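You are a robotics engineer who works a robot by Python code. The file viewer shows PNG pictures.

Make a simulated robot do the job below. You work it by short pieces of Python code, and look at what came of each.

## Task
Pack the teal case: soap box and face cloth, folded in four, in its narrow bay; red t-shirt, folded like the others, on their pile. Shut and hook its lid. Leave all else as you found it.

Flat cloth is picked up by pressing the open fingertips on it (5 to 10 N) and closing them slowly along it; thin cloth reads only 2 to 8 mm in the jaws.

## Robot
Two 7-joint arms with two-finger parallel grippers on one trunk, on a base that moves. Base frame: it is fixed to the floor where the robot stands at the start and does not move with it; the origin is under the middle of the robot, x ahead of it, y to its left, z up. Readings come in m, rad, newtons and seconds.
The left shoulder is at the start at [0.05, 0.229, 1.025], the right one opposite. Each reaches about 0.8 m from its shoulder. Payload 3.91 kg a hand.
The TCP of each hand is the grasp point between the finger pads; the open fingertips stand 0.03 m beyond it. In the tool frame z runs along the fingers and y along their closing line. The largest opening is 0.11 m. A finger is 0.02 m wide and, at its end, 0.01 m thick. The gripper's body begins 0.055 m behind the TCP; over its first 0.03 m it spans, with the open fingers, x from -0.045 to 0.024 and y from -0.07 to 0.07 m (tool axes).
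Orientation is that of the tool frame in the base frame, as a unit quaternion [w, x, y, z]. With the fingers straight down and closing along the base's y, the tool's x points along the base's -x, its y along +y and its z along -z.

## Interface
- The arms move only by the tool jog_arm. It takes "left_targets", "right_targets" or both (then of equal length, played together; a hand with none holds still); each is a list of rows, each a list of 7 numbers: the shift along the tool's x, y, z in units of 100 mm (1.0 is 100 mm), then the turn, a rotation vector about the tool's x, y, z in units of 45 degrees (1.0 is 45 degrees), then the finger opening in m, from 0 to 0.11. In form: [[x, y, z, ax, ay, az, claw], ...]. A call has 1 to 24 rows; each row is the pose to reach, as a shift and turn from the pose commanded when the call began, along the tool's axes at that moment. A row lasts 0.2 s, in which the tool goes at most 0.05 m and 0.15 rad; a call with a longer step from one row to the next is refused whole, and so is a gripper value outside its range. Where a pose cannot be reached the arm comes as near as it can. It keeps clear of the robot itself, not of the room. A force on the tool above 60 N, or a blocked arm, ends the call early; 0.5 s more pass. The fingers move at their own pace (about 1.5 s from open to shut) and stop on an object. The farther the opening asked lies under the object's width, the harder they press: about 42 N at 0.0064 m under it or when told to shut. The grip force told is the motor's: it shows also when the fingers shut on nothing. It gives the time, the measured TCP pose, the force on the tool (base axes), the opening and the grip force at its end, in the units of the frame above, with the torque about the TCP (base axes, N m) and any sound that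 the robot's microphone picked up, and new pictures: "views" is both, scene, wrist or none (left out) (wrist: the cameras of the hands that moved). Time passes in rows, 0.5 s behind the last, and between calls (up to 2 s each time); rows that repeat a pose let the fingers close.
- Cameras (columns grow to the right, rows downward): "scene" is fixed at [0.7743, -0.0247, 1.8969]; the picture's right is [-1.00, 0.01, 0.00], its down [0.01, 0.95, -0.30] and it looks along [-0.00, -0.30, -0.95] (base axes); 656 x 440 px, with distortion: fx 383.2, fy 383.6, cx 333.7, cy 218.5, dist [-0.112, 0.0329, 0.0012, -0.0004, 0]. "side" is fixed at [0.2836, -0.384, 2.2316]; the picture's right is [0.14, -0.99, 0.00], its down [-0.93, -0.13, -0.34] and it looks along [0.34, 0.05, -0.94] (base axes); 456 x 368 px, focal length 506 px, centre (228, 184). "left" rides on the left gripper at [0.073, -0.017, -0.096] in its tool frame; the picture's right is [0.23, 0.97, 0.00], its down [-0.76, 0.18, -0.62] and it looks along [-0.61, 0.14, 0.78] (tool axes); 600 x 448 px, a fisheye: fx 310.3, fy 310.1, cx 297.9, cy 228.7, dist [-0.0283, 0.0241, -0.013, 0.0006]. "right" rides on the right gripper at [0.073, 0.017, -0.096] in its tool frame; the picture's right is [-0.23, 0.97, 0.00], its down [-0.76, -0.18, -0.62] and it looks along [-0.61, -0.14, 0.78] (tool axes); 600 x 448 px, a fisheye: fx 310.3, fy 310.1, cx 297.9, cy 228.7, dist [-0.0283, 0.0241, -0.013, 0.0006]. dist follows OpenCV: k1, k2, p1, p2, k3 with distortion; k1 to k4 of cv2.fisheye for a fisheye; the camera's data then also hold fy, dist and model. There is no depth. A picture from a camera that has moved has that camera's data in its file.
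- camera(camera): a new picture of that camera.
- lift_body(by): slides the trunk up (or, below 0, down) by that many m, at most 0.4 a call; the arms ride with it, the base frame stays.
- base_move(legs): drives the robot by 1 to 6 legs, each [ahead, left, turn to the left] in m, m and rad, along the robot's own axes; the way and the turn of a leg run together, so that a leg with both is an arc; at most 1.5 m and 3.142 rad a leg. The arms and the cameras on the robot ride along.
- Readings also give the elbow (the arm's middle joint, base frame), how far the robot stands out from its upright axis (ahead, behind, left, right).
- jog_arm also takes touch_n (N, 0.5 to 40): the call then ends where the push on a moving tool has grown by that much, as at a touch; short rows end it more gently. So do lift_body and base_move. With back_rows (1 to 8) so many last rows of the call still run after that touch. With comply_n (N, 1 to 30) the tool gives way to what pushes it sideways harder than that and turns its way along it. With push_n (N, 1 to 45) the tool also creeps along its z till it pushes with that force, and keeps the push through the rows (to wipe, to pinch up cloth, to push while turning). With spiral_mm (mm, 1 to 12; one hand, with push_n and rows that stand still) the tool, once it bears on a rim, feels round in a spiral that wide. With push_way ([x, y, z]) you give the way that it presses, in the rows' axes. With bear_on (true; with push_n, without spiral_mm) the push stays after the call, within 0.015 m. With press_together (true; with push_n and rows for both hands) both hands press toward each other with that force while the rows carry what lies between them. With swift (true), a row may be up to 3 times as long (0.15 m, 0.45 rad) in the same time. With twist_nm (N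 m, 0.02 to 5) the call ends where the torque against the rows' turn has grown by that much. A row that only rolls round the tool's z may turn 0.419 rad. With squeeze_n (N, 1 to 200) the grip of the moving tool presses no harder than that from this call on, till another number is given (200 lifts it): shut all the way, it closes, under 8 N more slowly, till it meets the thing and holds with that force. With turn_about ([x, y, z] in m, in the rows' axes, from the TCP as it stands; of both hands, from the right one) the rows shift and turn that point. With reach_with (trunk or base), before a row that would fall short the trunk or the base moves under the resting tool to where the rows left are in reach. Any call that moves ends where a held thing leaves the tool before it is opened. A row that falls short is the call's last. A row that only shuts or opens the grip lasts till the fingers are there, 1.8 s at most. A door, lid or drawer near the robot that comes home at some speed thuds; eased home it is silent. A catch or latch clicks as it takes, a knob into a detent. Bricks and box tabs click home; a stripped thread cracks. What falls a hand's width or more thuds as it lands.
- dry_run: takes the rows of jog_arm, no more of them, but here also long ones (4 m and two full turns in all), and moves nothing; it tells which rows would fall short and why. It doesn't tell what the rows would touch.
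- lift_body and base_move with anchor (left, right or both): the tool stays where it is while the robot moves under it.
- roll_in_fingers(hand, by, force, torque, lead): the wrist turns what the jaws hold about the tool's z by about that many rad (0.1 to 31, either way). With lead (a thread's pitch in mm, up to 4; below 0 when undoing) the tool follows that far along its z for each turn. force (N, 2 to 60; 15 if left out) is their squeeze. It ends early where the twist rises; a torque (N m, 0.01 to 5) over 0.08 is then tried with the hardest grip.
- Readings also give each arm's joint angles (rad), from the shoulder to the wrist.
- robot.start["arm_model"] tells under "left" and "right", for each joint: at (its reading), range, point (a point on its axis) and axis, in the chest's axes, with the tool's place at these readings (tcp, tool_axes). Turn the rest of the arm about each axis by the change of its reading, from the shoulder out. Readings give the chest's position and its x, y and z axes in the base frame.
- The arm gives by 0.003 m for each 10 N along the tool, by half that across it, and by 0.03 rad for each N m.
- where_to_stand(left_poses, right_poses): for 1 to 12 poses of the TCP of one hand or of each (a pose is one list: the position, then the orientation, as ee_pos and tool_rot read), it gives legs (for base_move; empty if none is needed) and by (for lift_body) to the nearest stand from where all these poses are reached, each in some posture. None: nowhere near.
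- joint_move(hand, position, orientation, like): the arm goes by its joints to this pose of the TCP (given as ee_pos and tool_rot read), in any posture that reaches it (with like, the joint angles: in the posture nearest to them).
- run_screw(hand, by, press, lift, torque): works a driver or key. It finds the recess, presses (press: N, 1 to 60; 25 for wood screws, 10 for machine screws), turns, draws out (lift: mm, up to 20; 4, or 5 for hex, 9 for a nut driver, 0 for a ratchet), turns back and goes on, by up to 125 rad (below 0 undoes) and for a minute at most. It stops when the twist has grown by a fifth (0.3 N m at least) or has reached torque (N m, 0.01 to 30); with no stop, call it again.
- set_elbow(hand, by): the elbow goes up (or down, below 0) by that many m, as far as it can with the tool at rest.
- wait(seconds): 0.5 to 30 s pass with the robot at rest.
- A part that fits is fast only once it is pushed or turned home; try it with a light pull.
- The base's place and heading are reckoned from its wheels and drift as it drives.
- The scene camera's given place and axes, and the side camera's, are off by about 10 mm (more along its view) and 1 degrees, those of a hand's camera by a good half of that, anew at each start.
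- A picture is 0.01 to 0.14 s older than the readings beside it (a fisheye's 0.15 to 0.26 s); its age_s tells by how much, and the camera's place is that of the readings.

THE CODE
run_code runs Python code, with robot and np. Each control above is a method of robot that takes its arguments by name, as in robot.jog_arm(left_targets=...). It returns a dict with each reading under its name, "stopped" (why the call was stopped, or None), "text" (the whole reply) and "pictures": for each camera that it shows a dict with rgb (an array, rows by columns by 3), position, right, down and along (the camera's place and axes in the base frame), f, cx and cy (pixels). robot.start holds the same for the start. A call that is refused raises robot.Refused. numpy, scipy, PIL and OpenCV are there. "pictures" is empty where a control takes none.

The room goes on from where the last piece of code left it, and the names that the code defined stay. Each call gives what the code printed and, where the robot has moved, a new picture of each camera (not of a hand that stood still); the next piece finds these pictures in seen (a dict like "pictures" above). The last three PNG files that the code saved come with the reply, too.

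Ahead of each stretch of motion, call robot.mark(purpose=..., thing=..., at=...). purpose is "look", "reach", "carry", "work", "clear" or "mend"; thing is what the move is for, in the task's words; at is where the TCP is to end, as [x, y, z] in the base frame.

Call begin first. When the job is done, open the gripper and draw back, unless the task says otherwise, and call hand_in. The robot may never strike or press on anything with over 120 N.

Request:
begin()

```text
The code runs in /workdir/runs/start0.
time_s: 0.0
left_ee_pos: [0.3969, 0.1268, 1.0409]
left_tool_rot: [0.005, 0.001, 1.0, 0.0]
left_force: [0.0, 0.0, 0.0]
left_moment: [0.0, 0.0, 0.0]
left_width: 0.11
left_grip_force: 0.2
left_joint angles: [2.171, 0.621, -1.651, 1.784, 2.098, -1.726, 1.183]
left_elbow: [0.268, 0.393, 1.173]
right_ee_pos: [0.3264, -0.1391, 1.0499]
right_tool_rot: [0.003, 0.0, 1.0, -0.002]
right_force: [0.0, 0.0, 0.0]
right_moment: [0.0, 0.0, 0.0]
right_width: 0.11
right_grip_force: 0.0
right_joint angles: [2.3, 0.726, -1.649, 2.011, -0.909, 1.707, -1.834]
right_elbow: [0.234, -0.4201, 1.188]
trunk travel left (down, up): [-0.245, 0.258]
robot x, y, heading: [-0.0015, -0.0003, 0.001]
stands out: [0.44, 0.3, 0.45, 0.48]
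chest position: [0.0, -0.0, 1.0252]
chest axes: [[1.0, 0.0, 0.0], [0.0, 1.0, 0.0], [0.0, 0.0, 1.0]]
at 0 s; pictures: scene, right, left, side
```

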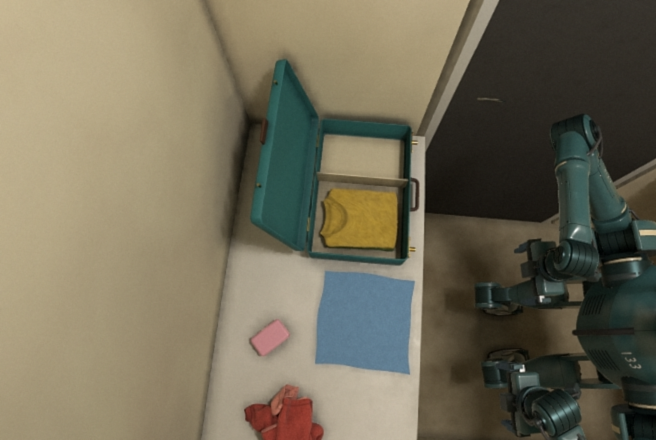

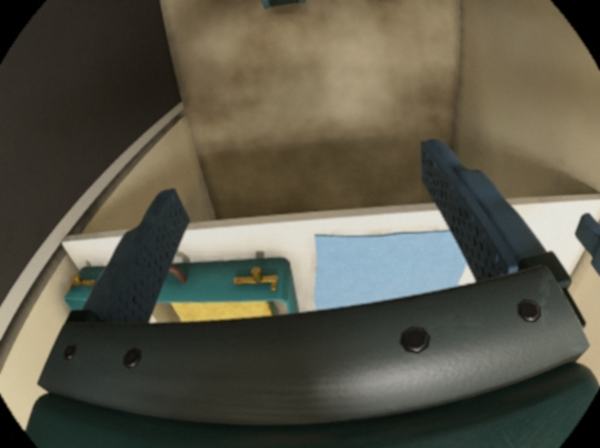

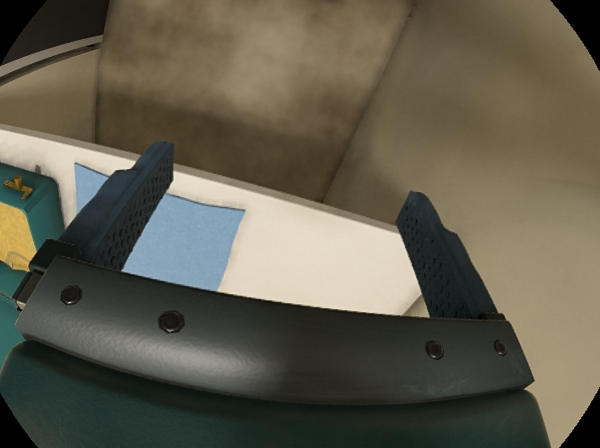

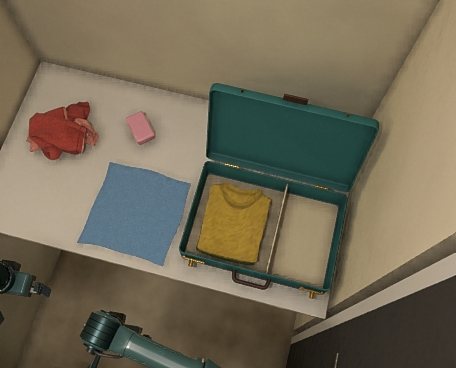

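```python
import cv2, numpy as np, os
from PIL import Image
print(robot.start.keys())
print(robot.start['arm_model'])
for k,p in robot.start['pictures'].items():
    print(k,{a:b for a,b in p.items() if a!='rgb'})
def save(img,name,s=2,crop=None):
    if crop: img=img[crop[1]:crop[3],crop[0]:crop[2]]
    im=cv2.resize(img,None,fx=s,fy=s,interpolation=cv2.INTER_CUBIC)
    Image.fromarray(im).save(name)
P=robot.start['pictures']
save(P['scene']['rgb'],'a.png',4,(200,40,460,300))
save(P['side']['rgb'],'b.png',3,(0,40,400,340))
save(P['scene']['rgb'],'c.png',4,(190,240,460,440))
```

```text
dict_keys(['stopped', 'text', 'time_s', 'left_ee_pos', 'left_tool_rot', 'left_force', 'left_moment', 'left_width', 'left_grip_force', 'left_joint angles', 'left_elbow', 'right_ee_pos', 'right_tool_rot', 'right_force', 'right_moment', 'right_width', 'right_grip_force', 'right_joint angles', 'right_elbow', 'trunk travel left (down, up)', 'robot x, y, heading', 'stands out', 'chest position', 'chest axes', 'pictures', 'arm_model'])
{'left': {'at': [2.17102, 0.62169, -1.65073, 1.78303, 2.09754, -1.72665, 1.18246], 'range': [[-1.15192, 2.96706], [-0.40143, 2.56563], [-2.56563, 2.56563], [0.03491, 2.51327], [-2.86234, 2.86234], [-2.00713, 2.00713], [-3.00197, 3.00197]], 'point': [[0.05, 0.1646, 0.0], [0.05, 0.229, 0.0], [0.1124, 0.2832, 0.0427], [0.2684, 0.3933, 0.1476], [0.3194, 0.3135, 0.173], [0.3951, 0.1269, 0.2055], [0.3956, 0.1268, 0.1505]], 'axis': [[0.0, -1.0, 0.0], [-0.5649, 0.0, 0.8252], [-0.6708, -0.5824, -0.4592], [0.5247, 0.0649, -0.8488], [-0.3711, 0.9148, -0.1594], [-0.9261, -0.3772, -0.009], [-0.0099, 0.0006, 1.0]], 'slides': [False, False, False, False, False, False, False], 'tcp': [0.397, 0.1268, 0.0155], 'tool_axes': [[-0.9999, 0.0015, -0.0099], [0.0015, 1.0, -0.0006], [0.0099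, -0.0006, -1.0]]}, 'right': {'at': [2.30104, 0.72606, -1.65003, 2.01079, -0.90862, 1.70728, -1.83382], 'range': [[-1.15192, 2.96706], [-0.40143, 2.56563], [-2.56563, 2.56563], [0.03491, 2.51327], [-2.86234, 2.86234], [-2.00713, 2.00713], [-3.00197, 3.00197]], 'point': [[0.05, -0.1646, 0.0], [0.05, -0.229, 0.0], [0.1018, -0.2907, 0.0464], [0.2336, -0.4199, 0.1623], [0.273, -0.3337, 0.1874], [0.3253, -0.1384, 0.2147], [0.3256, -0.1386, 0.1597]], 'axis': [[0.0, -1.0, 0.0], [0.6671, 0.0, -0.745], [0.5571, -0.6639, 0.4989], [-0.6258, 0.0592, 0.7777], [0.2565, 0.9573, 0.1336], [-0.9657, 0.2597, -0.0063], [0.0054, -0.0041, -1.0]], 'slides': [False, False, False, False, False, False, False], 'tcp': [0.3264, -0.1392, 0.0247], 'tool_axes': [[-1.0, -0.0003, -0.0054], [-0.0003, 1.0, -0.0041], [0.0054, -0.0041, -1.0]]}}
scene {'position': array([ 0.7743, -0.0247,  1.8969]), 'right': array([-0.9999,  0.0115,  0.    ]), 'down': array([ 0.011 ,  0.9539, -0.2999]), 'along': array([-0.0034, -0.2998, -0.954 ]), 'f': 383.2, 'cx': 333.7, 'cy': 218.5, 'fy': 383.6, 'dist': array([-0.112 ,  0.0329,  0.0012, -0.0004,  0.    ]), 'model': 'radial', 'age_s': 0.118}
right {'position': array([ 0.2537, -0.1219,  1.1454]), 'right': array([ 0.2282,  0.9736, -0.0025]), 'down': array([ 0.7579, -0.1759,  0.6282]), 'along': array([ 0.6113, -0.1453, -0.778 ]), 'f': 310.3, 'cx': 297.9, 'cy': 228.7, 'fy': 310.1, 'dist': array([-0.0283,  0.0241, -0.013 ,  0.0006]), 'model': 'fisheye', 'age_s': 0.193}
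left {'position': array([0.3238, 0.1086, 1.1355]), 'right': array([-0.2244,  0.9745, -0.0027]), 'down': array([0.7556, 0.1758, 0.6309]), 'along': array([ 0.6154,  0.1395, -0.7758]), 'f': 310.3, 'cx': 297.9, 'cy': 228.7, 'fy': 310.1, 'dist': array([-0.0283,  0.0241, -0.013 ,  0.0006]), 'model': 'fisheye', 'age_s': 0.175}
side {'position': array([ 0.2836, -0.384 ,  2.2316]), 'right': array([ 0.1425, -0.9898,  0.    ]), 'down': array([-0.9297, -0.1339, -0.3432]), 'along': array([ 0.3397,  0.0489, -0.9393]), 'f': 505.5, 'cx': 228.0, 'cy': 184.0, 'age_s': 0.112}
at 0 s; pictures: a.png, b.png, c.png
```

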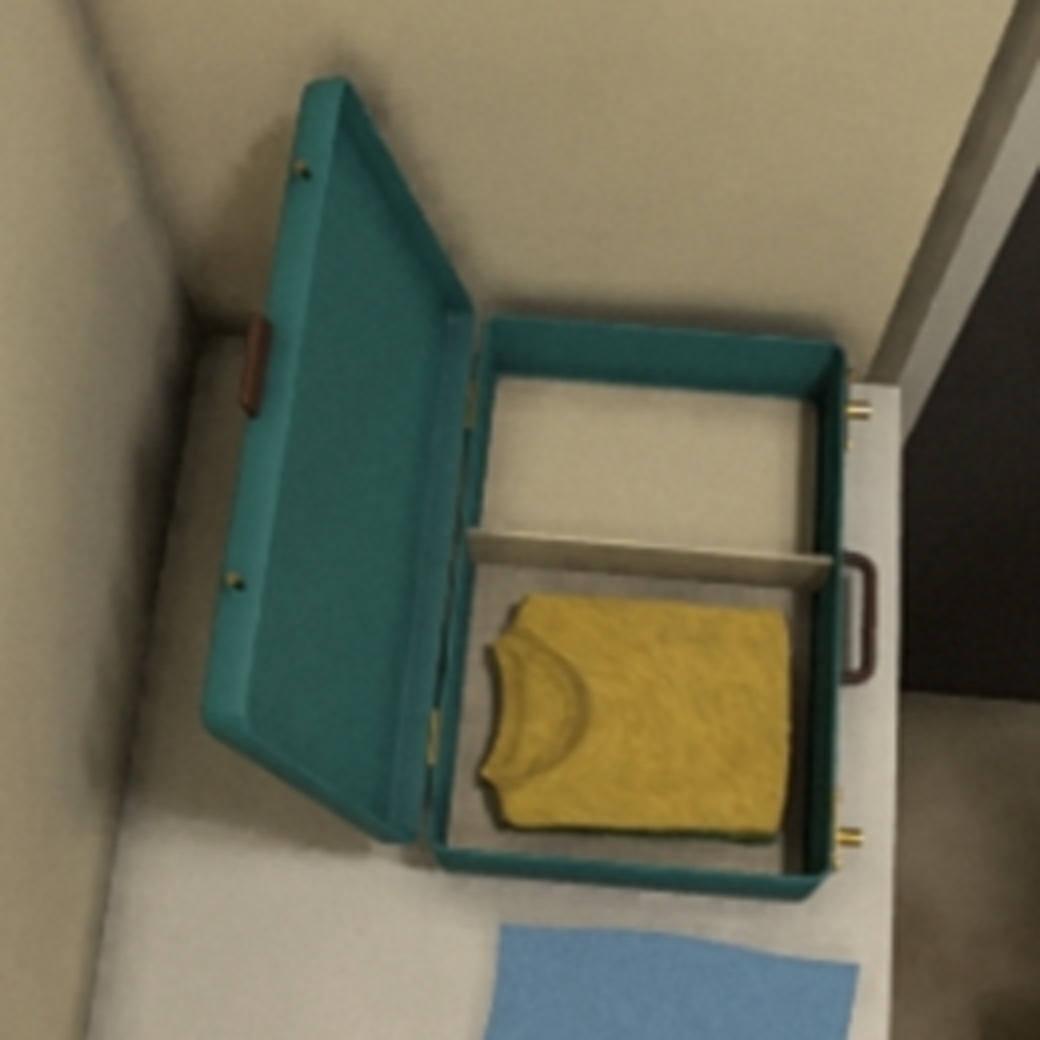

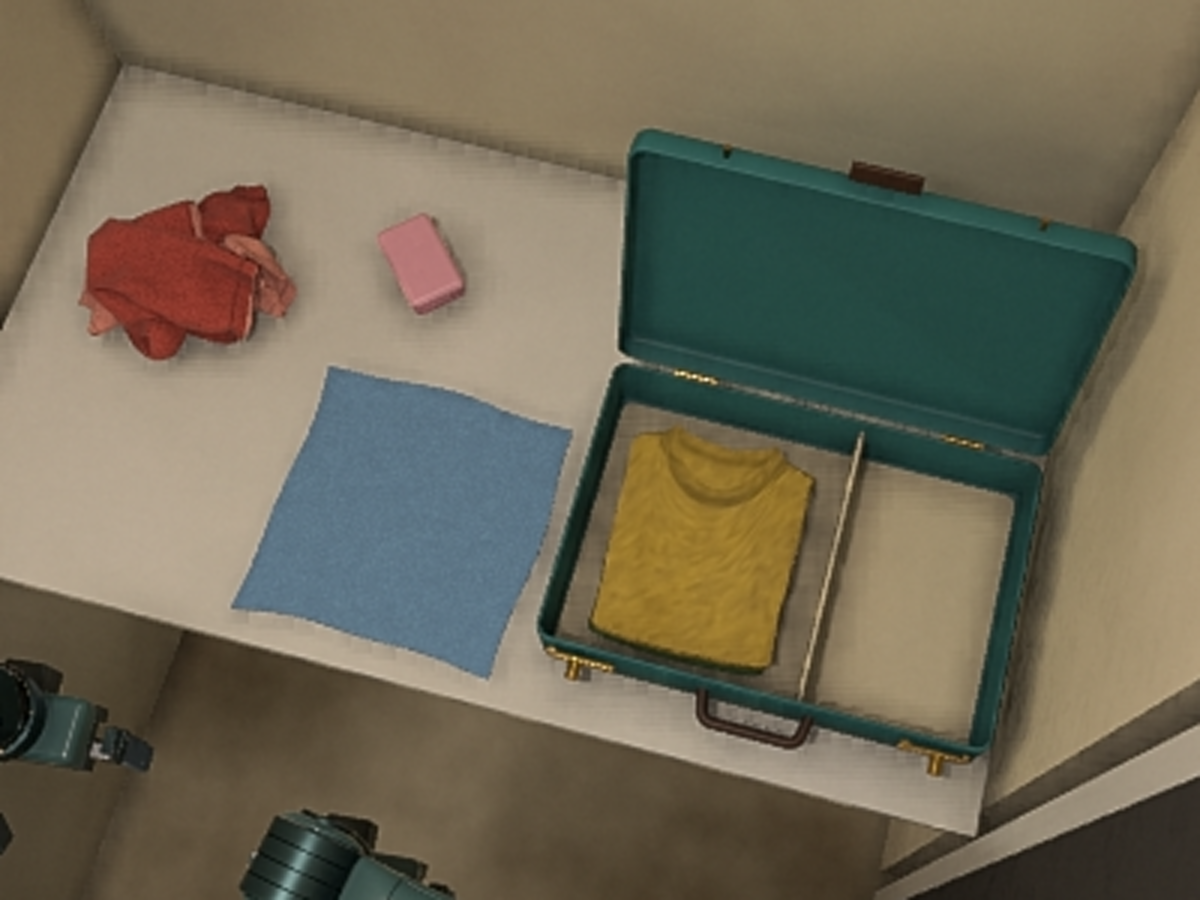

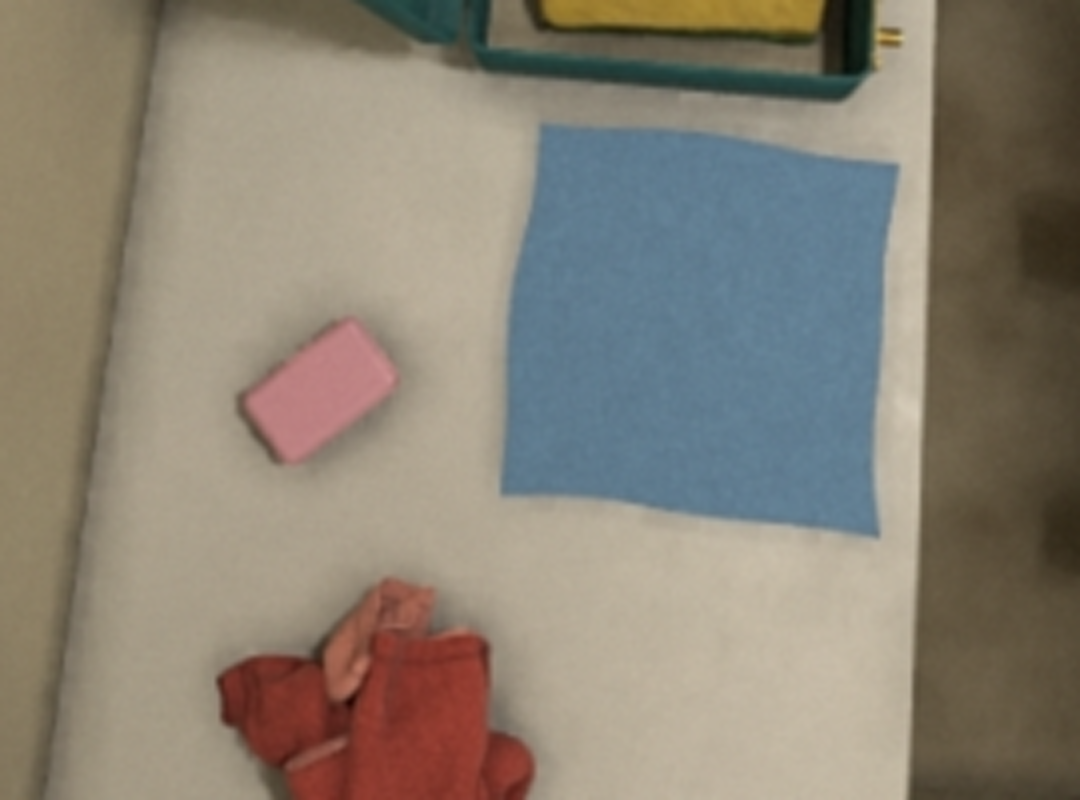

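```python
from scipy.spatial.transform import Rotation as R
from scipy.optimize import least_squares
def camR(c):
    M=np.array([c['right'],c['down'],c['along']],float).T
    U,S,Vt=np.linalg.svd(M); return U@Vt
def Kof(c): return np.array([[c['f'],0,c['cx']],[0,c.get('fy',c['f']),c['cy']],[0,0,1.]])
def ray(c,uv):
    uv=np.array(uv,float).reshape(-1,1,2)
    m=c.get('model')
    if m=='fisheye': n=cv2.fisheye.undistortPoints(uv,Kof(c),np.array(c['dist'],float))
    elif m=='radial': n=cv2.undistortPointsIter(uv,Kof(c),np.array(c['dist'],float),None,None,(3,50,1e-9))
    else: n=cv2.undistortPoints(uv,Kof(c),None)
    n=n.reshape(-1,2); d=np.c_[n,np.ones(len(n))]@camR(c).T
    return d/np.linalg.norm(d,axis=1,keepdims=True)
def proj(c,X):
    X=np.array(X,float).reshape(-1,3); Y=(X-np.array(c['position']))@camR(c)
    m=c.get('model')
    if m=='fisheye':
        r=np.hypot(Y[:,0],Y[:,1])+1e-12; th=np.arctan2(r,Y[:,2]); k=c['dist']
        td=th*(1+k[0]*th**2+k[1]*th**4+k[2]*th**6+k[3]*th**8)
        return np.c_[c['cx']+c['f']*td*Y[:,0]/r, c['cy']+c['fy']*td*Y[:,1]/r]
    d=np.array(c['dist'],float) if m=='radial' else None
    return cv2.projectPoints(Y.reshape(-1,1,3),np.zeros(3),np.zeros(3),Kof(c),d)[0].reshape(-1,2)
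def onz(c,uv,z):
    d=ray(c,uv); p=np.array(c['position']); t=(z-p[2])/d[:,2]
    return p+d*t[:,None]
def tri(*obs):
    A=np.zeros((3,3));b=np.zeros(3);L=[]
    for c,uv in obs:
        d=ray(c,uv)[0];p=np.array(c['position']);M=np.eye(3)-np.outer(d,d);A+=M;b+=M@p;L.append((M,p))
    X=np.linalg.solve(A,b); return X.round(4),[round(np.linalg.norm(M@(X-p)),4) for M,p in L]
np.set_printoptions(suppress=True,precision=4,linewidth=150)
sc,sd=P['scene'],P['side']
def A_(u,v): return (200+(u+.5)/4-.5,40+(v+.5)/4-.5)
def B_(u,v): return ((u+.5)/3-.5,40+(v+.5)/3-.5)
def C_(u,v): return (190+(u+.5)/4-.5,240+(v+.5)/4-.5)
pairs={'cloth far right':(C_(541,125),B_(572,431)),'cloth near right':(C_(899,164),B_(489,678)),'cloth near left':(C_(880,538),B_(232,607)),'cloth far left':(C_(501,494),B_(330,367)),
'table near right':(A_(899,386),B_(977,834)),'div far':(A_(470,531),B_(862,433)),'div near':(A_(830,560),B_(803,698)),
'knobL':(A_(862,837),B_(573,677)),'knobR':(A_(870,410),B_(935,772)),'pegL':(A_(234,581),B_(727,150)),'pegR':(A_(302,169),B_(1045,225)),
'case far left':(A_(440,850),B_(620,366)),'case near left':(A_(828,878),B_(540,636)),'case near right':(A_(842,347),B_(985,752)),'case far right':(A_(490,318),B_(1042,460)),
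'soap a':(C_(352,318),B_(463,280)),'soap b':(C_(243,400),B_(428,214)),'soap c':(C_(288,462),B_(378,236)),'soap d':(C_(398,378),B_(415,305)),
'tab l':(A_(246,408),B_(853,162)),'tab r':(A_(255,316),B_(922,177))}
for k,(a,b) in pairs.items(): print(k,*tri((sc,a),(sd,b)))
save(P['right']['rgb'],'a.png',4,(50,200,330,340))
save(P['left']['rgb'],'b.png',4,(0,120,280,320))
save(P['side']['rgb'],'c.png',9,(15,90,115,170))
```

```text
cloth far right [ 0.7915 -0.2039  0.8062] [np.float64(0.0089), np.float64(0.0089)]
cloth near right [ 0.5352 -0.1703  0.8067] [np.float64(0.0108), np.float64(0.0108)]
cloth near left [0.5654 0.0832 0.8129] [np.float64(0.0114), np.float64(0.0114)]
cloth far left [0.8201 0.0477 0.8157] [np.float64(0.0089), np.float64(0.0089)]
table near right [ 0.4619 -0.6402  0.7947] [np.float64(0.0127), np.float64(0.0127)]
div far [ 0.8114 -0.4871  0.8597] [np.float64(0.0089), np.float64(0.0089)]
div near [ 0.5478 -0.4608  0.8616] [np.float64(0.0084), np.float64(0.0084)]
knobL [ 0.5381 -0.2526  0.8566] [np.float64(0.0098), np.float64(0.0098)]
knobR [ 0.5029 -0.5881  0.8512] [np.float64(0.0114), np.float64(0.0114)]
pegL [ 0.9252 -0.3298  1.1544] [np.float64(0.0054), np.float64(0.0054)]
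pegR [ 0.8995 -0.5919  1.1482] [np.float64(0.0074), np.float64(0.0074)]
case far left [ 0.8336 -0.2454  0.8837] [np.float64(0.0046), np.float64(0.0046)]
case near left [ 0.5675 -0.2194  0.877 ] [np.float64(0.0105), np.float64(0.0105)]
case near right [ 0.5246 -0.6282  0.8748] [np.float64(0.0132), np.float64(0.0132)]
case far right [ 0.7973 -0.654   0.8852] [np.float64(0.0067), np.float64(0.0067)]
soap a [ 0.9202 -0.0703  0.8449] [np.float64(0.0058), np.float64(0.0058)]
soap b [ 0.994  -0.0173  0.8343] [np.float64(0.0055), np.float64(0.0055)]
soap c [0.9594 0.0243 0.842 ] [np.float64(0.008), np.float64(0.008)]
soap d [ 0.8875 -0.0295  0.8444] [np.float64(0.0078), np.float64(0.0078)]
tab l [ 0.9246 -0.431   1.1586] [np.float64(0.0036), np.float64(0.0036)]
tab r [ 0.9216 -0.4884  1.157 ] [np.float64(0.0053), np.float64(0.0053)]
at 0 s; pictures: a.png, b.png, c.png
```

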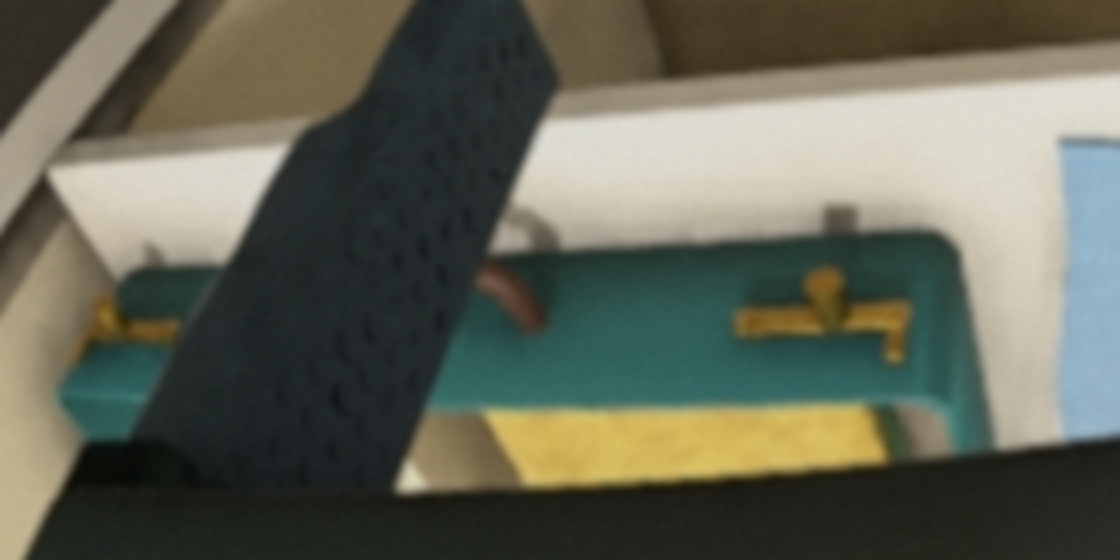

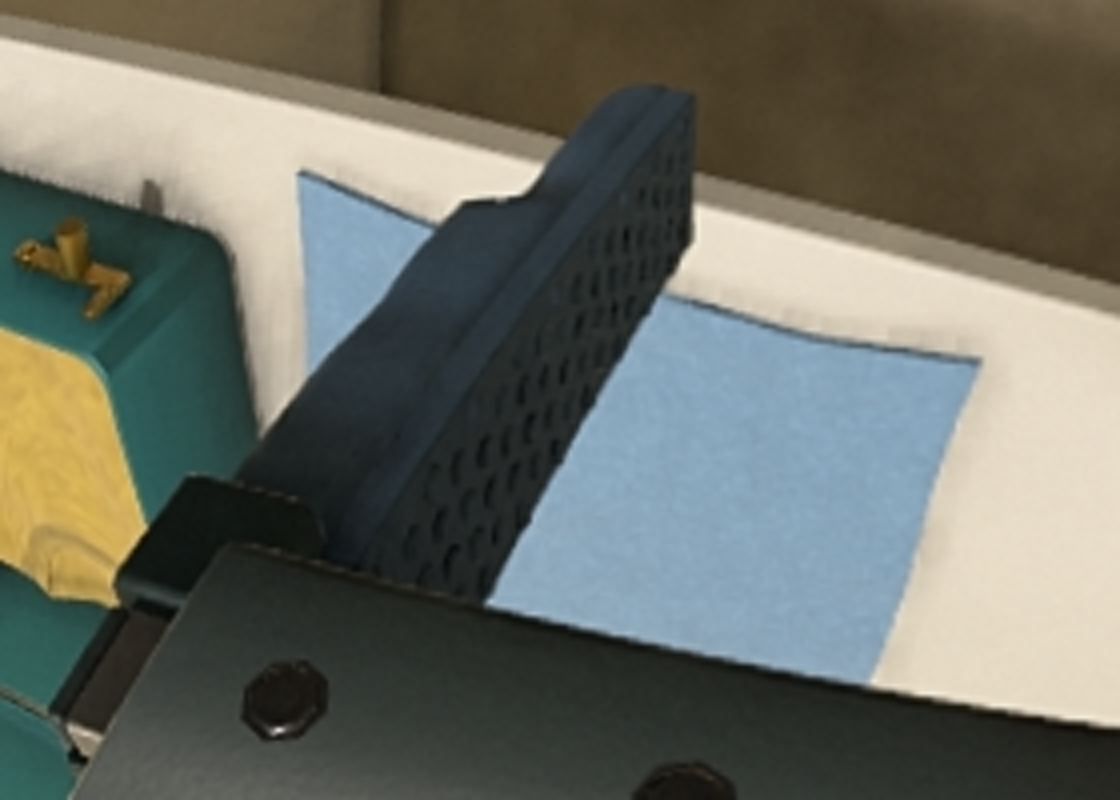

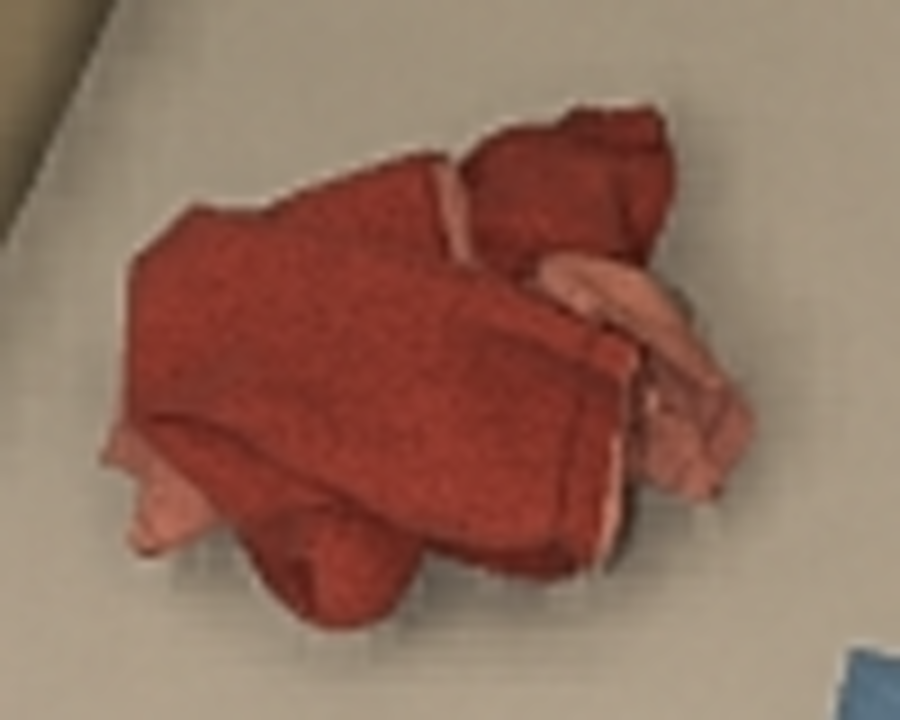

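```python
def Rq(q): q=np.array(q,float); return R.from_quat([q[1],q[2],q[3],q[0]]).as_matrix()
def qR(M): q=R.from_matrix(M).as_quat(); return [q[3],q[0],q[1],q[2]]
S0=robot.start
def tips(S,h,w=None):
    p=np.array(S[h+'_ee_pos']);M=Rq(S[h+'_tool_rot']);w=S[h+'_width'] if w is None else w
    L=np.array([[sx*0.01,sy*w/2,0.03] for sy in(-1,1) for sx in(-1,1)])
    return p+L@M.T
def over(c,pts,name,s=3,crop=None,col=(0,255,0)):
    img=c['rgb']; x0,y0=(crop[0],crop[1]) if crop else (0,0)
    if crop: img=img[crop[1]:crop[3],crop[0]:crop[2]]
    im=cv2.resize(img,None,fx=s,fy=s,interpolation=cv2.INTER_CUBIC).copy()
    if len(pts):
      for i,(u,v) in enumerate(proj(c,pts)):
        q=(int(round((u-x0+.5)*s-.5)),int(round((v-y0+.5)*s-.5)))
        if abs(q[0])<1e4 and abs(q[1])<1e4:
            cv2.circle(im,q,3,col,1); cv2.putText(im,str(i),(q[0]+4,q[1]-4),0,0.4,col,1)
    Image.fromarray(im).save(name)
for h in('left','right'): print(proj(P[h],tips(S0,h)))
over(P['left'],tips(S0,'left'),'a.png',3,(60,100,500,320))
over(P['right'],tips(S0,'right'),'b.png',3,(50,110,500,330))
over(P['scene'],np.r_[tips(S0,'left'),tips(S0,'right')],'c.png',5,(440,200,656,440))
```

```text
[[186.4232 183.3192]
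 [188.1708 146.3578]
 [397.789  223.8175]
 [413.2381 192.9438]]
[[201.2854 222.7877]
 [185.9739 191.8482]
 [412.2919 182.1592]
 [410.6545 145.3257]]
at 0 s; pictures: a.png, b.png, c.png
```

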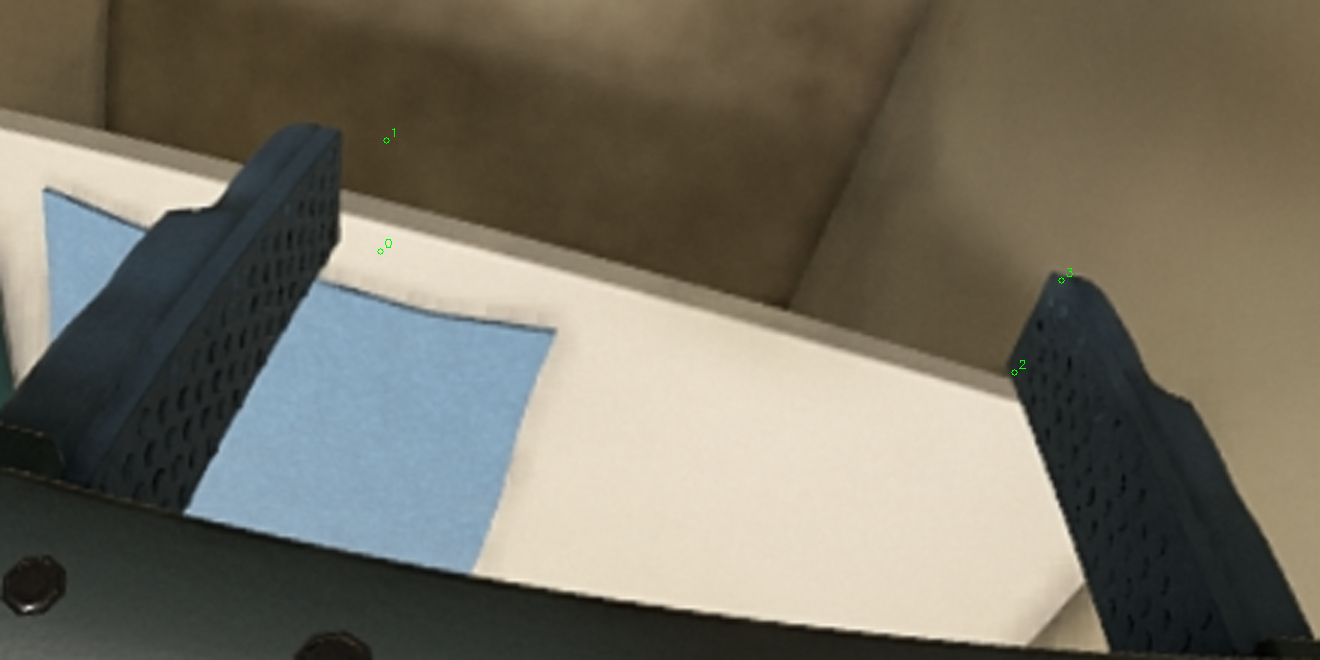

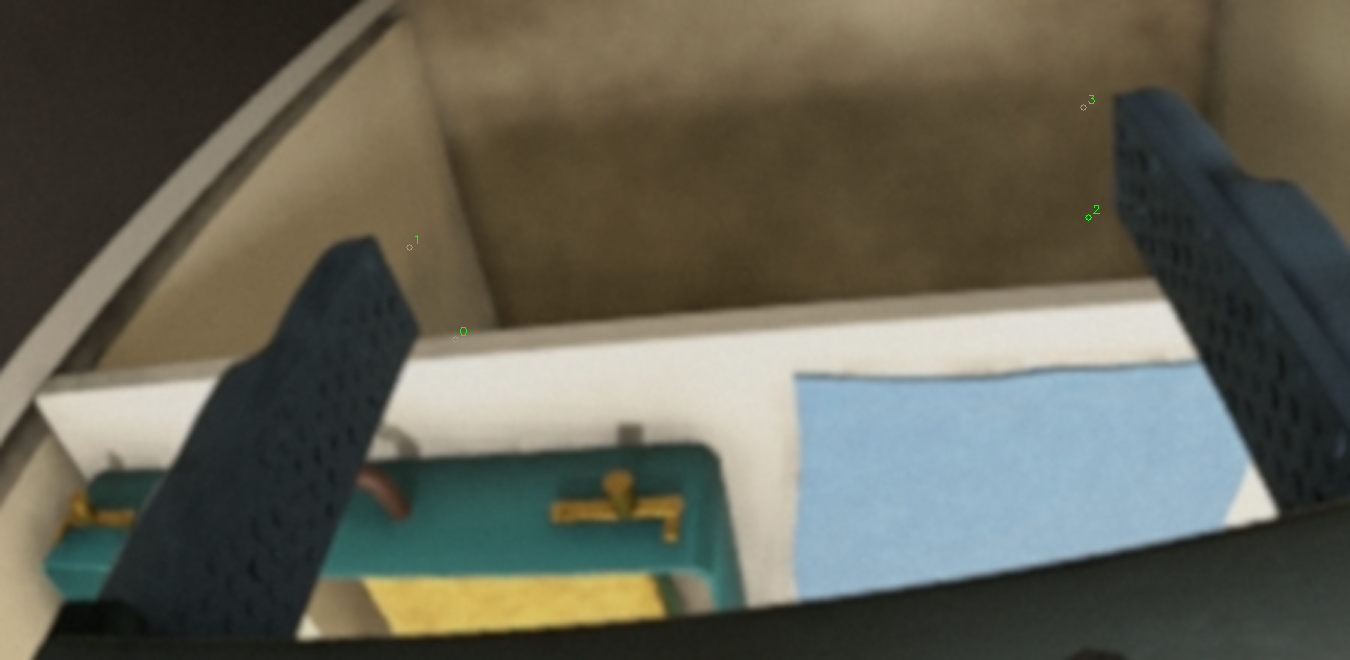

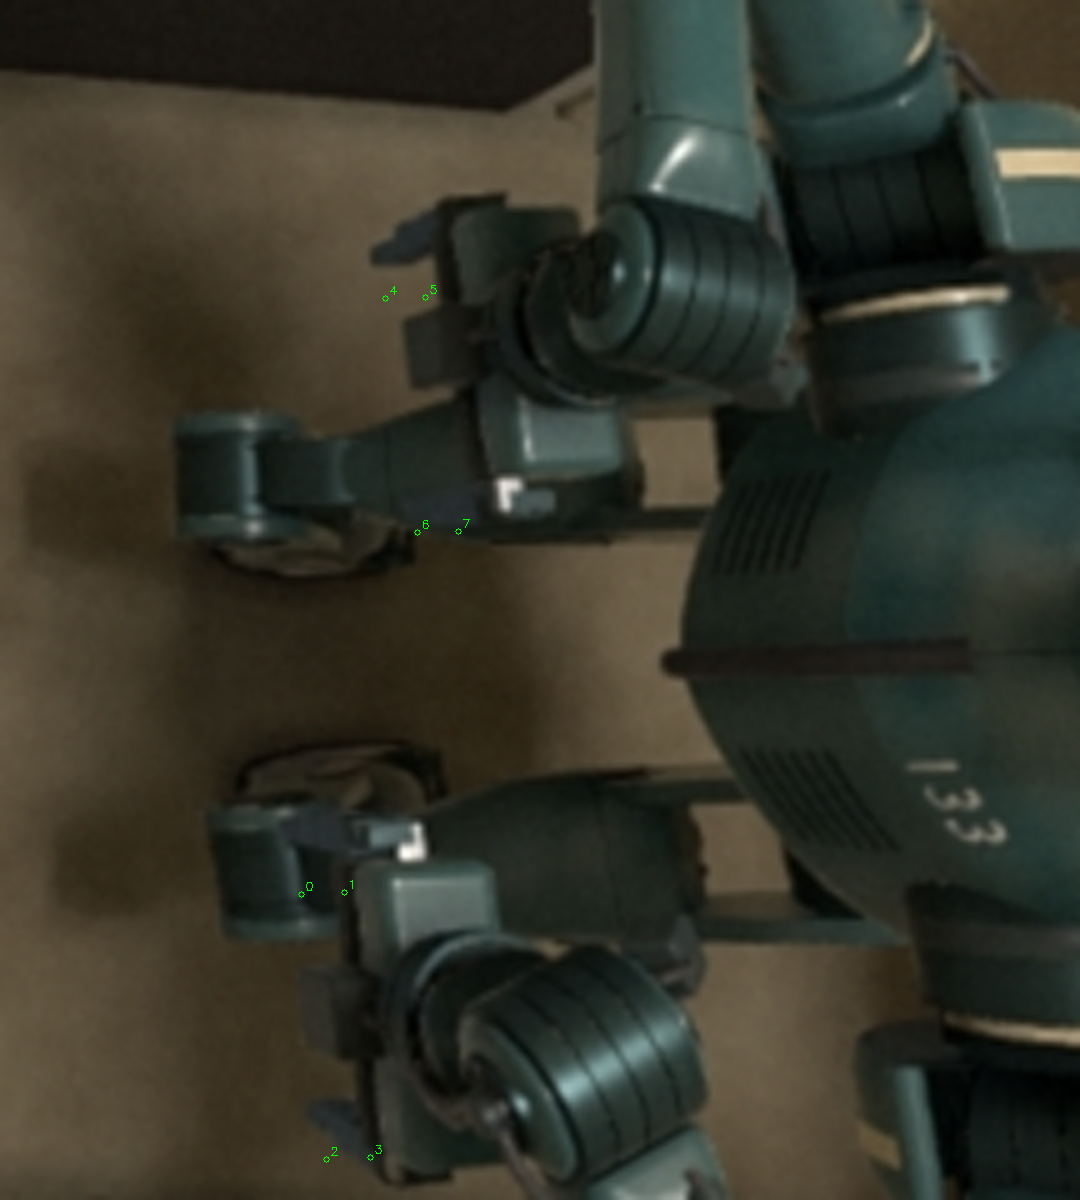

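```python
def D_(u,v): return (60+(u+.5)/3-.5,100+(v+.5)/3-.5)
def E_(u,v): return (50+(u+.5)/3-.5,110+(v+.5)/3-.5)
def F_(u,v): return (440+(u+.5)/5-.5,200+(v+.5)/5-.5)
OBS=[] # (camname, pic, pointname or xyz, uv, sigma)
for k,(a,b) in pairs.items():
    s=0.6 if k.startswith(('cloth','table','div','knob','peg')) else 1.5
    OBS+= [('scene',sc,k,a,s),('side',sd,k,b,s)]
for X,uv in zip(tips(S0,'left'),[(340,240),(341,130),(1008,366),(1053,272)]): OBS.append(('left',P['left'],X,D_(*uv),2.5))
for X,uv in zip(tips(S0,'right'),[(419,330),(373,236),(1118,210),(1115,95)]): OBS.append(('right',P['right'],X,E_(*uv),2.5))
OBS+=[('left',P['left'],'cloth near right',D_(44,188),1),('left',P['left'],'cloth near left',D_(556,329),1),
      ('right',P['right'],'cloth near right',E_(795,374),1),('right',P['right'],'table near right',E_(36,398),1),
      ('right',P['right'],'knobL',E_(617,484),1),('left',P['left'],'knobL',(0+72/4,120+232/4),1),('right',P['right'],'knobR',E_(78,503),1.5)]
T=tips(S0,'right'); OBS.append(('scene',sc,T[0],F_(372,265),2))
T=tips(S0,'left'); OBS.append(('scene',sc,T[2],F_(308,1103),2))
CAL={k:np.zeros(6) for k in('scene','side','left','right')}
def fix(name,c,d=None):
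    d=CAL[name] if d is None else d
    M=camR(c); M2=M@R.from_rotvec(d[3:]).as_matrix(); o=dict(c)
    o['position']=np.array(c['position'])+M@d[:3]; o['right'],o['down'],o['along']=M2.T
    return o
PT={}
ZT=None
def bundle():
    global PT
    names=sorted({o[2] for o in OBS if isinstance(o[2],str)})
    for n in names:
        if n not in PT:
            ob=[(fix(o[0],o[1]),o[3]) for o in OBS if isinstance(o[2],str) and o[2]==n]
            PT[n]=tri(*ob)[0]
    cams=list(CAL)
    x0=np.r_[np.concatenate([CAL[k] for k in cams]),np.concatenate([PT[n] for n in names]),0.8]
    def res(x,det=False):
        r=[];cal={k:x[6*i:6*i+6] for i,k in enumerate(cams)};pt={n:x[24+3*i:27+3*i] for i,n in enumerate(names)}
        cache={}
        for cn,c,p,uv,s in OBS:
            if id(c) not in cache: cache[id(c)]=fix(cn,c,cal[cn])
            X=pt[p] if isinstance(p,str) else p
            e=proj(cache[id(c)],X)[0]-np.array(uv)
            if det and np.abs(e).max()>2*s: print(cn,p,e)
            r+=list(e/s)
        for k in cams:
            f=1 if k in('scene','side') else .6
            r+=list(cal[k]/(f*np.array([.008,.008,.016,.012,.012,.012])))
        for n in names:
            if n.startswith('cloth'): r.append((pt[n][2]-x[-1]-0.003)/0.001)
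            if n.startswith('table'): r.append((pt[n][2]-x[-1])/0.001)
        if ZT is not None: r.append((x[-1]-ZT)/0.001)
        return np.array(r)
    s=least_squares(res,x0,loss='soft_l1',f_scale=2,x_scale=0.01); res(s.x,True)
    for i,k in enumerate(cams): CAL[k]=s.x[6*i:6*i+6]; print(k,CAL[k])
    for i,n in enumerate(names): PT[n]=s.x[24+3*i:27+3*i]
    print('table z',s.x[-1],'cost',s.cost)
bundle()
for n in PT: print(n,PT[n])
```

```text
scene [-0.0002  0.0015 -0.0174 -0.0098 -0.0021  0.0066]
side [ 0.0001 -0.0036 -0.0019  0.0064  0.0017 -0.0085]
left [ 0.0043  0.0008  0.0074  0.0029 -0.0029  0.0043]
right [ 0.0011 -0.0007  0.0135 -0.0028  0.0007 -0.0124]
table z 0.7962511813661519 cost 13.347655181725223
case far left [ 0.8432 -0.239   0.8788]
case far right [ 0.8052 -0.6496  0.8884]
case near left [ 0.5737 -0.2129  0.8725]
case near right [ 0.5307 -0.6237  0.8757]
cloth far left [0.8323 0.0601 0.7993]
cloth far right [ 0.8013 -0.1969  0.7992]
cloth near left [0.5721 0.096  0.7993]
cloth near right [ 0.5411 -0.1639  0.7995]
div far [ 0.8201 -0.4827  0.8591]
div near [ 0.5543 -0.456   0.8613]
knobL [ 0.5446 -0.2466  0.8517]
knobR [ 0.5094 -0.5835  0.8519]
pegL [ 0.9333 -0.3255  1.1563]
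pegR [ 0.9055 -0.5875  1.155 ]
soap a [ 0.9335 -0.0607  0.8326]
soap b [ 1.0102 -0.006   0.8185]
soap c [0.9753 0.0365 0.8252]
soap d [ 0.9004 -0.0191  0.831 ]
tab l [ 0.9316 -0.4268  1.1629]
tab r [ 0.9283 -0.4843  1.1623]
table near right [ 0.4682 -0.635   0.7959]
at 0 s; pictures: none, as the robot has not moved
```

```python
def top(cn,c,z,box=(0.4,1.2,-0.7,0.6),ppm=1000,name=None,grid=0.05,pts=None):
    c=fix(cn,c); x0,x1,y0,y1=box
    H=int((x1-x0)*ppm);W=int((y1-y0)*ppm)
    yy,xx=np.meshgrid(y1-(np.arange(W)+.5)/ppm,x1-(np.arange(H)+.5)/ppm)
    X=np.c_[xx.ravel(),yy.ravel(),np.full(xx.size,z)]
    Y=(X-c['position'])@camR(c)
    if c.get('model')=='fisheye': uv=proj(c,X)
    else:
        n=Y[:,:2]/Y[:,2:]
        if c.get('model')=='radial':
            k=c['dist'];r2=(n**2).sum(1,keepdims=True);a,b=n[:,:1],n[:,1:]
            n=n*(1+k[0]*r2+k[1]*r2**2)+np.c_[2*k[2]*a*b+k[3]*(r2+2*a*a),k[2]*(r2+2*b*b)+2*k[3]*a*b]
        uv=n*[c['f'],c.get('fy',c['f'])]+[c['cx'],c['cy']]
    uv=uv.reshape(H,W,2).astype(np.float32)
    im=cv2.remap(c['rgb'],uv[...,0],uv[...,1],cv2.INTER_CUBIC)
    if grid:
        g=im.copy()
        for x in np.arange(np.ceil(x0/grid-1e-6)*grid,x1,grid):
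            v=int((x1-x)*ppm);cv2.line(g,(0,v),(W,v),(255,255,255),1);cv2.putText(im,'%.2f'%x,(2,v-2),0,0.4,(255,255,0),1);cv2.putText(g,'%.2f'%x,(2,v-2),0,0.4,(255,255,0),1)
        for y in np.arange(np.ceil(y0/grid-1e-6)*grid,y1,grid):
            u=int((y1-y)*ppm);cv2.line(g,(u,0),(u,H),(255,255,255),1);cv2.putText(im,'%.2f'%y,(u+2,12),0,0.4,(255,255,0),1);cv2.putText(g,'%.2f'%y,(u+2,12),0,0.4,(255,255,0),1)
        im=cv2.addWeighted(im,0.75,g,0.25,0)
    if pts is not None:
        for p in pts: cv2.circle(im,(int((y1-p[1])*ppm),int((x1-p[0])*ppm)),4,(0,255,0),1)
    if name: Image.fromarray(im).save(name)
    return im
top('side',sd,0.797,name='a.png');top('scene',sc,0.797,name='b.png');
```

```text
at 0 s; pictures: a.png, b.png
```

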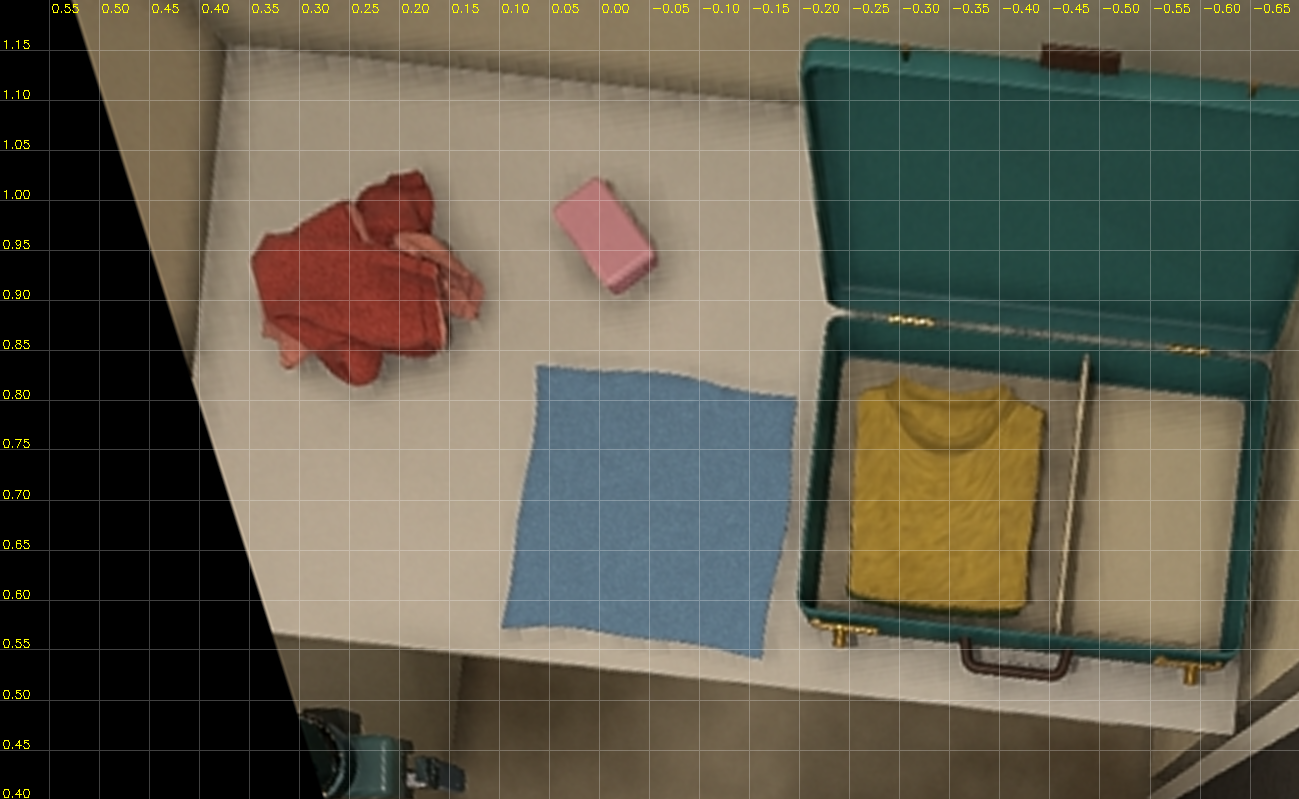

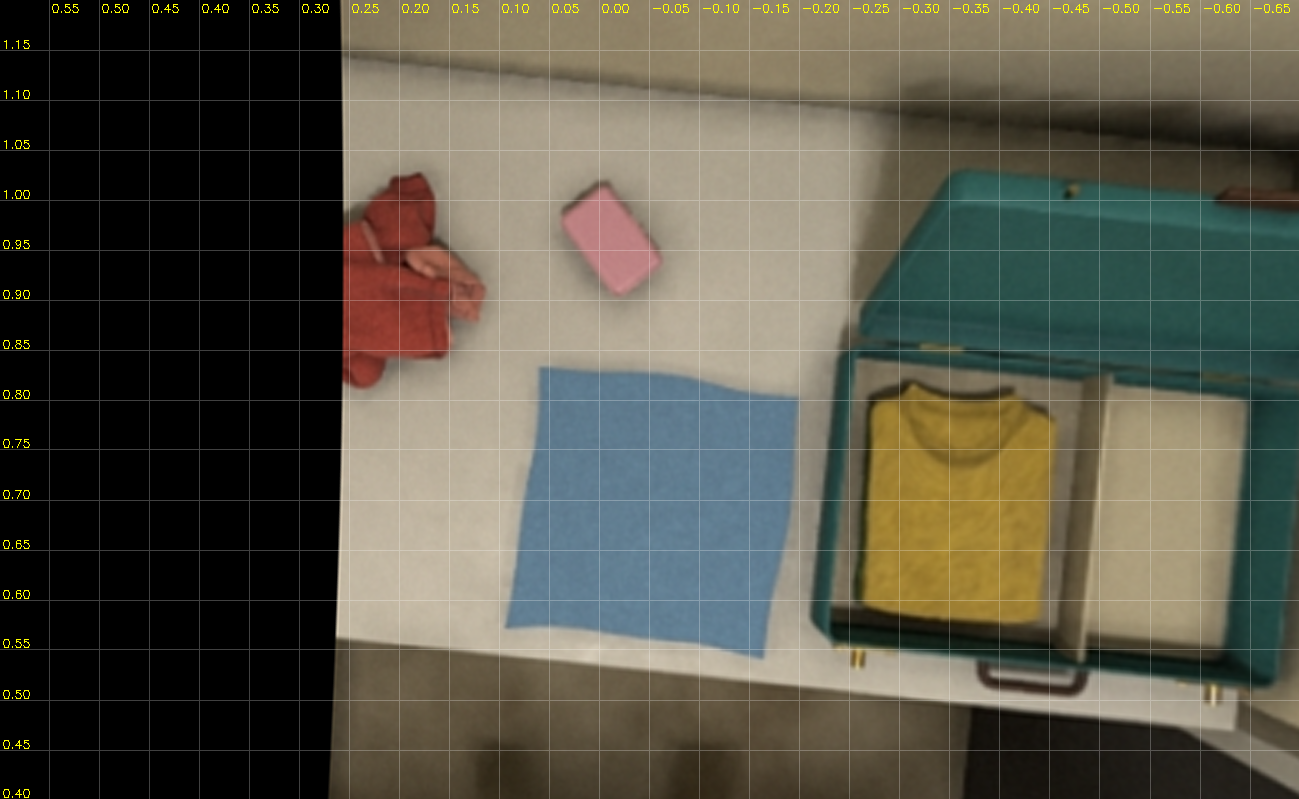

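```python
TH=np.radians(-5.9); RT=R.from_euler('z',TH).as_matrix()   # table frame (u,v,z) -> base
def W(u,v,z): return RT@np.array([u,v,z])
def U(p): return (np.array(p,float)@RT)
for n in PT: print(n,U(PT[n]))
scf=fix('scene',sc);sdf=fix('side',sd)
for z in (0.3,0.4,0.5,0.6): print(z,onz(scf,[F_(178,478),F_(215,875)],z).round(3).tolist())
for z in (0.8,0.9,1.0,1.1): print('chest',z,onz(scf,[F_(662,662),F_(685,620)],z).round(3).tolist())
AM=robot.start['arm_model']
def fk(h,q,all=False):
    m=AM[h];M=np.eye(3);t=np.zeros(3);pts=[];axs=[]
    for i in range(7):
        p=np.array(m['point'][i]);a=np.array(m['axis'][i]);a=a/np.linalg.norm(a)
        pts.append(M@p+t);axs.append(M@a)
        Ri=cv2.Rodrigues(a*(q[i]-m['at'][i]))[0]
        t=M@(p-Ri@p)+t;M=M@Ri
    tcp=M@np.array(m['tcp'])+t;Rt=M@np.array(m['tool_axes']).T
    return (tcp,Rt,np.array(pts),np.array(axs)) if all else (tcp,Rt)
for h in('left','right'):
    p=np.array(AM[h]['point']);print(h,np.linalg.norm(p[3]-p[1]),np.linalg.norm(p[5]-p[3]),np.linalg.norm(p[5]-AM[h]['tcp']))
    print(fk(h,np.zeros(7),True)[2],fk(h,np.zeros(7))[1])
print(robot.where_to_stand(right_poses=[[0.955,-0.012,0.83]+qR(R.from_euler('z',35,degrees=True).as_matrix()@np.diag([-1,1,-1.])),[0.75,-0.56,0.84,0,0,1,0]]))
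save(P['side']['rgb'],'a.png',5,(0,240,260,368))
save(P['scene']['rgb'],'b.png',3,(400,0,656,440))
```

```text
case far left [ 0.8633 -0.1511  0.8788]
case far right [ 0.8677 -0.5634  0.8884]
case near left [ 0.5926 -0.1528  0.8725]
case near right [ 0.592  -0.5658  0.8757]
cloth far left [0.8217 0.1454 0.7993]
cloth far right [ 0.8173 -0.1135  0.7992]
cloth near left [0.5592 0.1543 0.7993]
cloth near right [ 0.5551 -0.1074  0.7995]
div far [ 0.8654 -0.3959  0.8591]
div near [ 0.5982 -0.3966  0.8613]
knobL [ 0.5671 -0.1893  0.8517]
knobR [ 0.5667 -0.528   0.8519]
pegL [ 0.9618 -0.2279  1.1563]
pegR [ 0.9611 -0.4913  1.155 ]
soap a [0.9348 0.0356 0.8326]
soap b [1.0054 0.0979 0.8185]
soap c [0.9664 0.1366 0.8252]
soap d [0.8976 0.0736 0.831 ]
tab l [ 0.9705 -0.3287  1.1629]
tab r [ 0.9731 -0.3863  1.1623]
table near right [ 0.531  -0.5836  0.7959]
0.3 [[0.182, -0.159, 0.3], [0.184, 0.159, 0.3]]
0.4 [[0.218, -0.151, 0.4], [0.22, 0.148, 0.4]]
0.5 [[0.255, -0.142, 0.5], [0.257, 0.137, 0.5]]
0.6 [[0.292, -0.133, 0.6], [0.294, 0.126, 0.6]]
chest 0.8 [[0.085, 0.001, 0.8], [0.067, -0.022, 0.8]]
chest 0.9 [[0.147, -0.001, 0.9], [0.13, -0.022, 0.9]]
chest 1.0 [[0.209, -0.002, 1.0], [0.194, -0.021, 1.0]]
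chest 1.1 [[0.271, -0.004, 1.1], [0.258, -0.021, 1.1]]
left 0.31061038295588256 0.3006231195367382 0.19000952607698385
[[ 0.05    0.1646  0.    ]
 [ 0.05    0.229   0.    ]
 [ 0.05    0.229  -0.093 ]
 [ 0.07    0.2291 -0.31  ]
 [ 0.05    0.229  -0.4059]
 [ 0.05    0.229  -0.6099]
 [ 0.05    0.2289 -0.6649]] [[-1.     -0.0001  0.0001]
 [-0.0001  1.     -0.0002]
 [-0.0001 -0.0002 -1.    ]]
right 0.3106333208141071 0.300660772299946 0.1900048683586818
[[ 0.05   -0.1646  0.    ]
 [ 0.05   -0.229   0.    ]
 [ 0.05   -0.229  -0.093 ]
 [ 0.07   -0.2289 -0.31  ]
 [ 0.05   -0.2289 -0.406 ]
 [ 0.05   -0.2289 -0.61  ]
 [ 0.0499 -0.2289 -0.665 ]] [[-1.     -0.0001  0.0002]
 [-0.      1.      0.0001]
 [-0.0002  0.0001 -1.    ]]
{'stopped': None, 'text': 'legs: [[0.3, -0.075, 0.0], [0.0, 0.0, 1.047]]\nby: 0.0', 'legs': [[0.3, -0.075, 0.0], [0.0, 0.0, 1.047]], 'by': 0.0, 'pictures': {}}
at 0 s; pictures: scene, side, a.png, b.png
```

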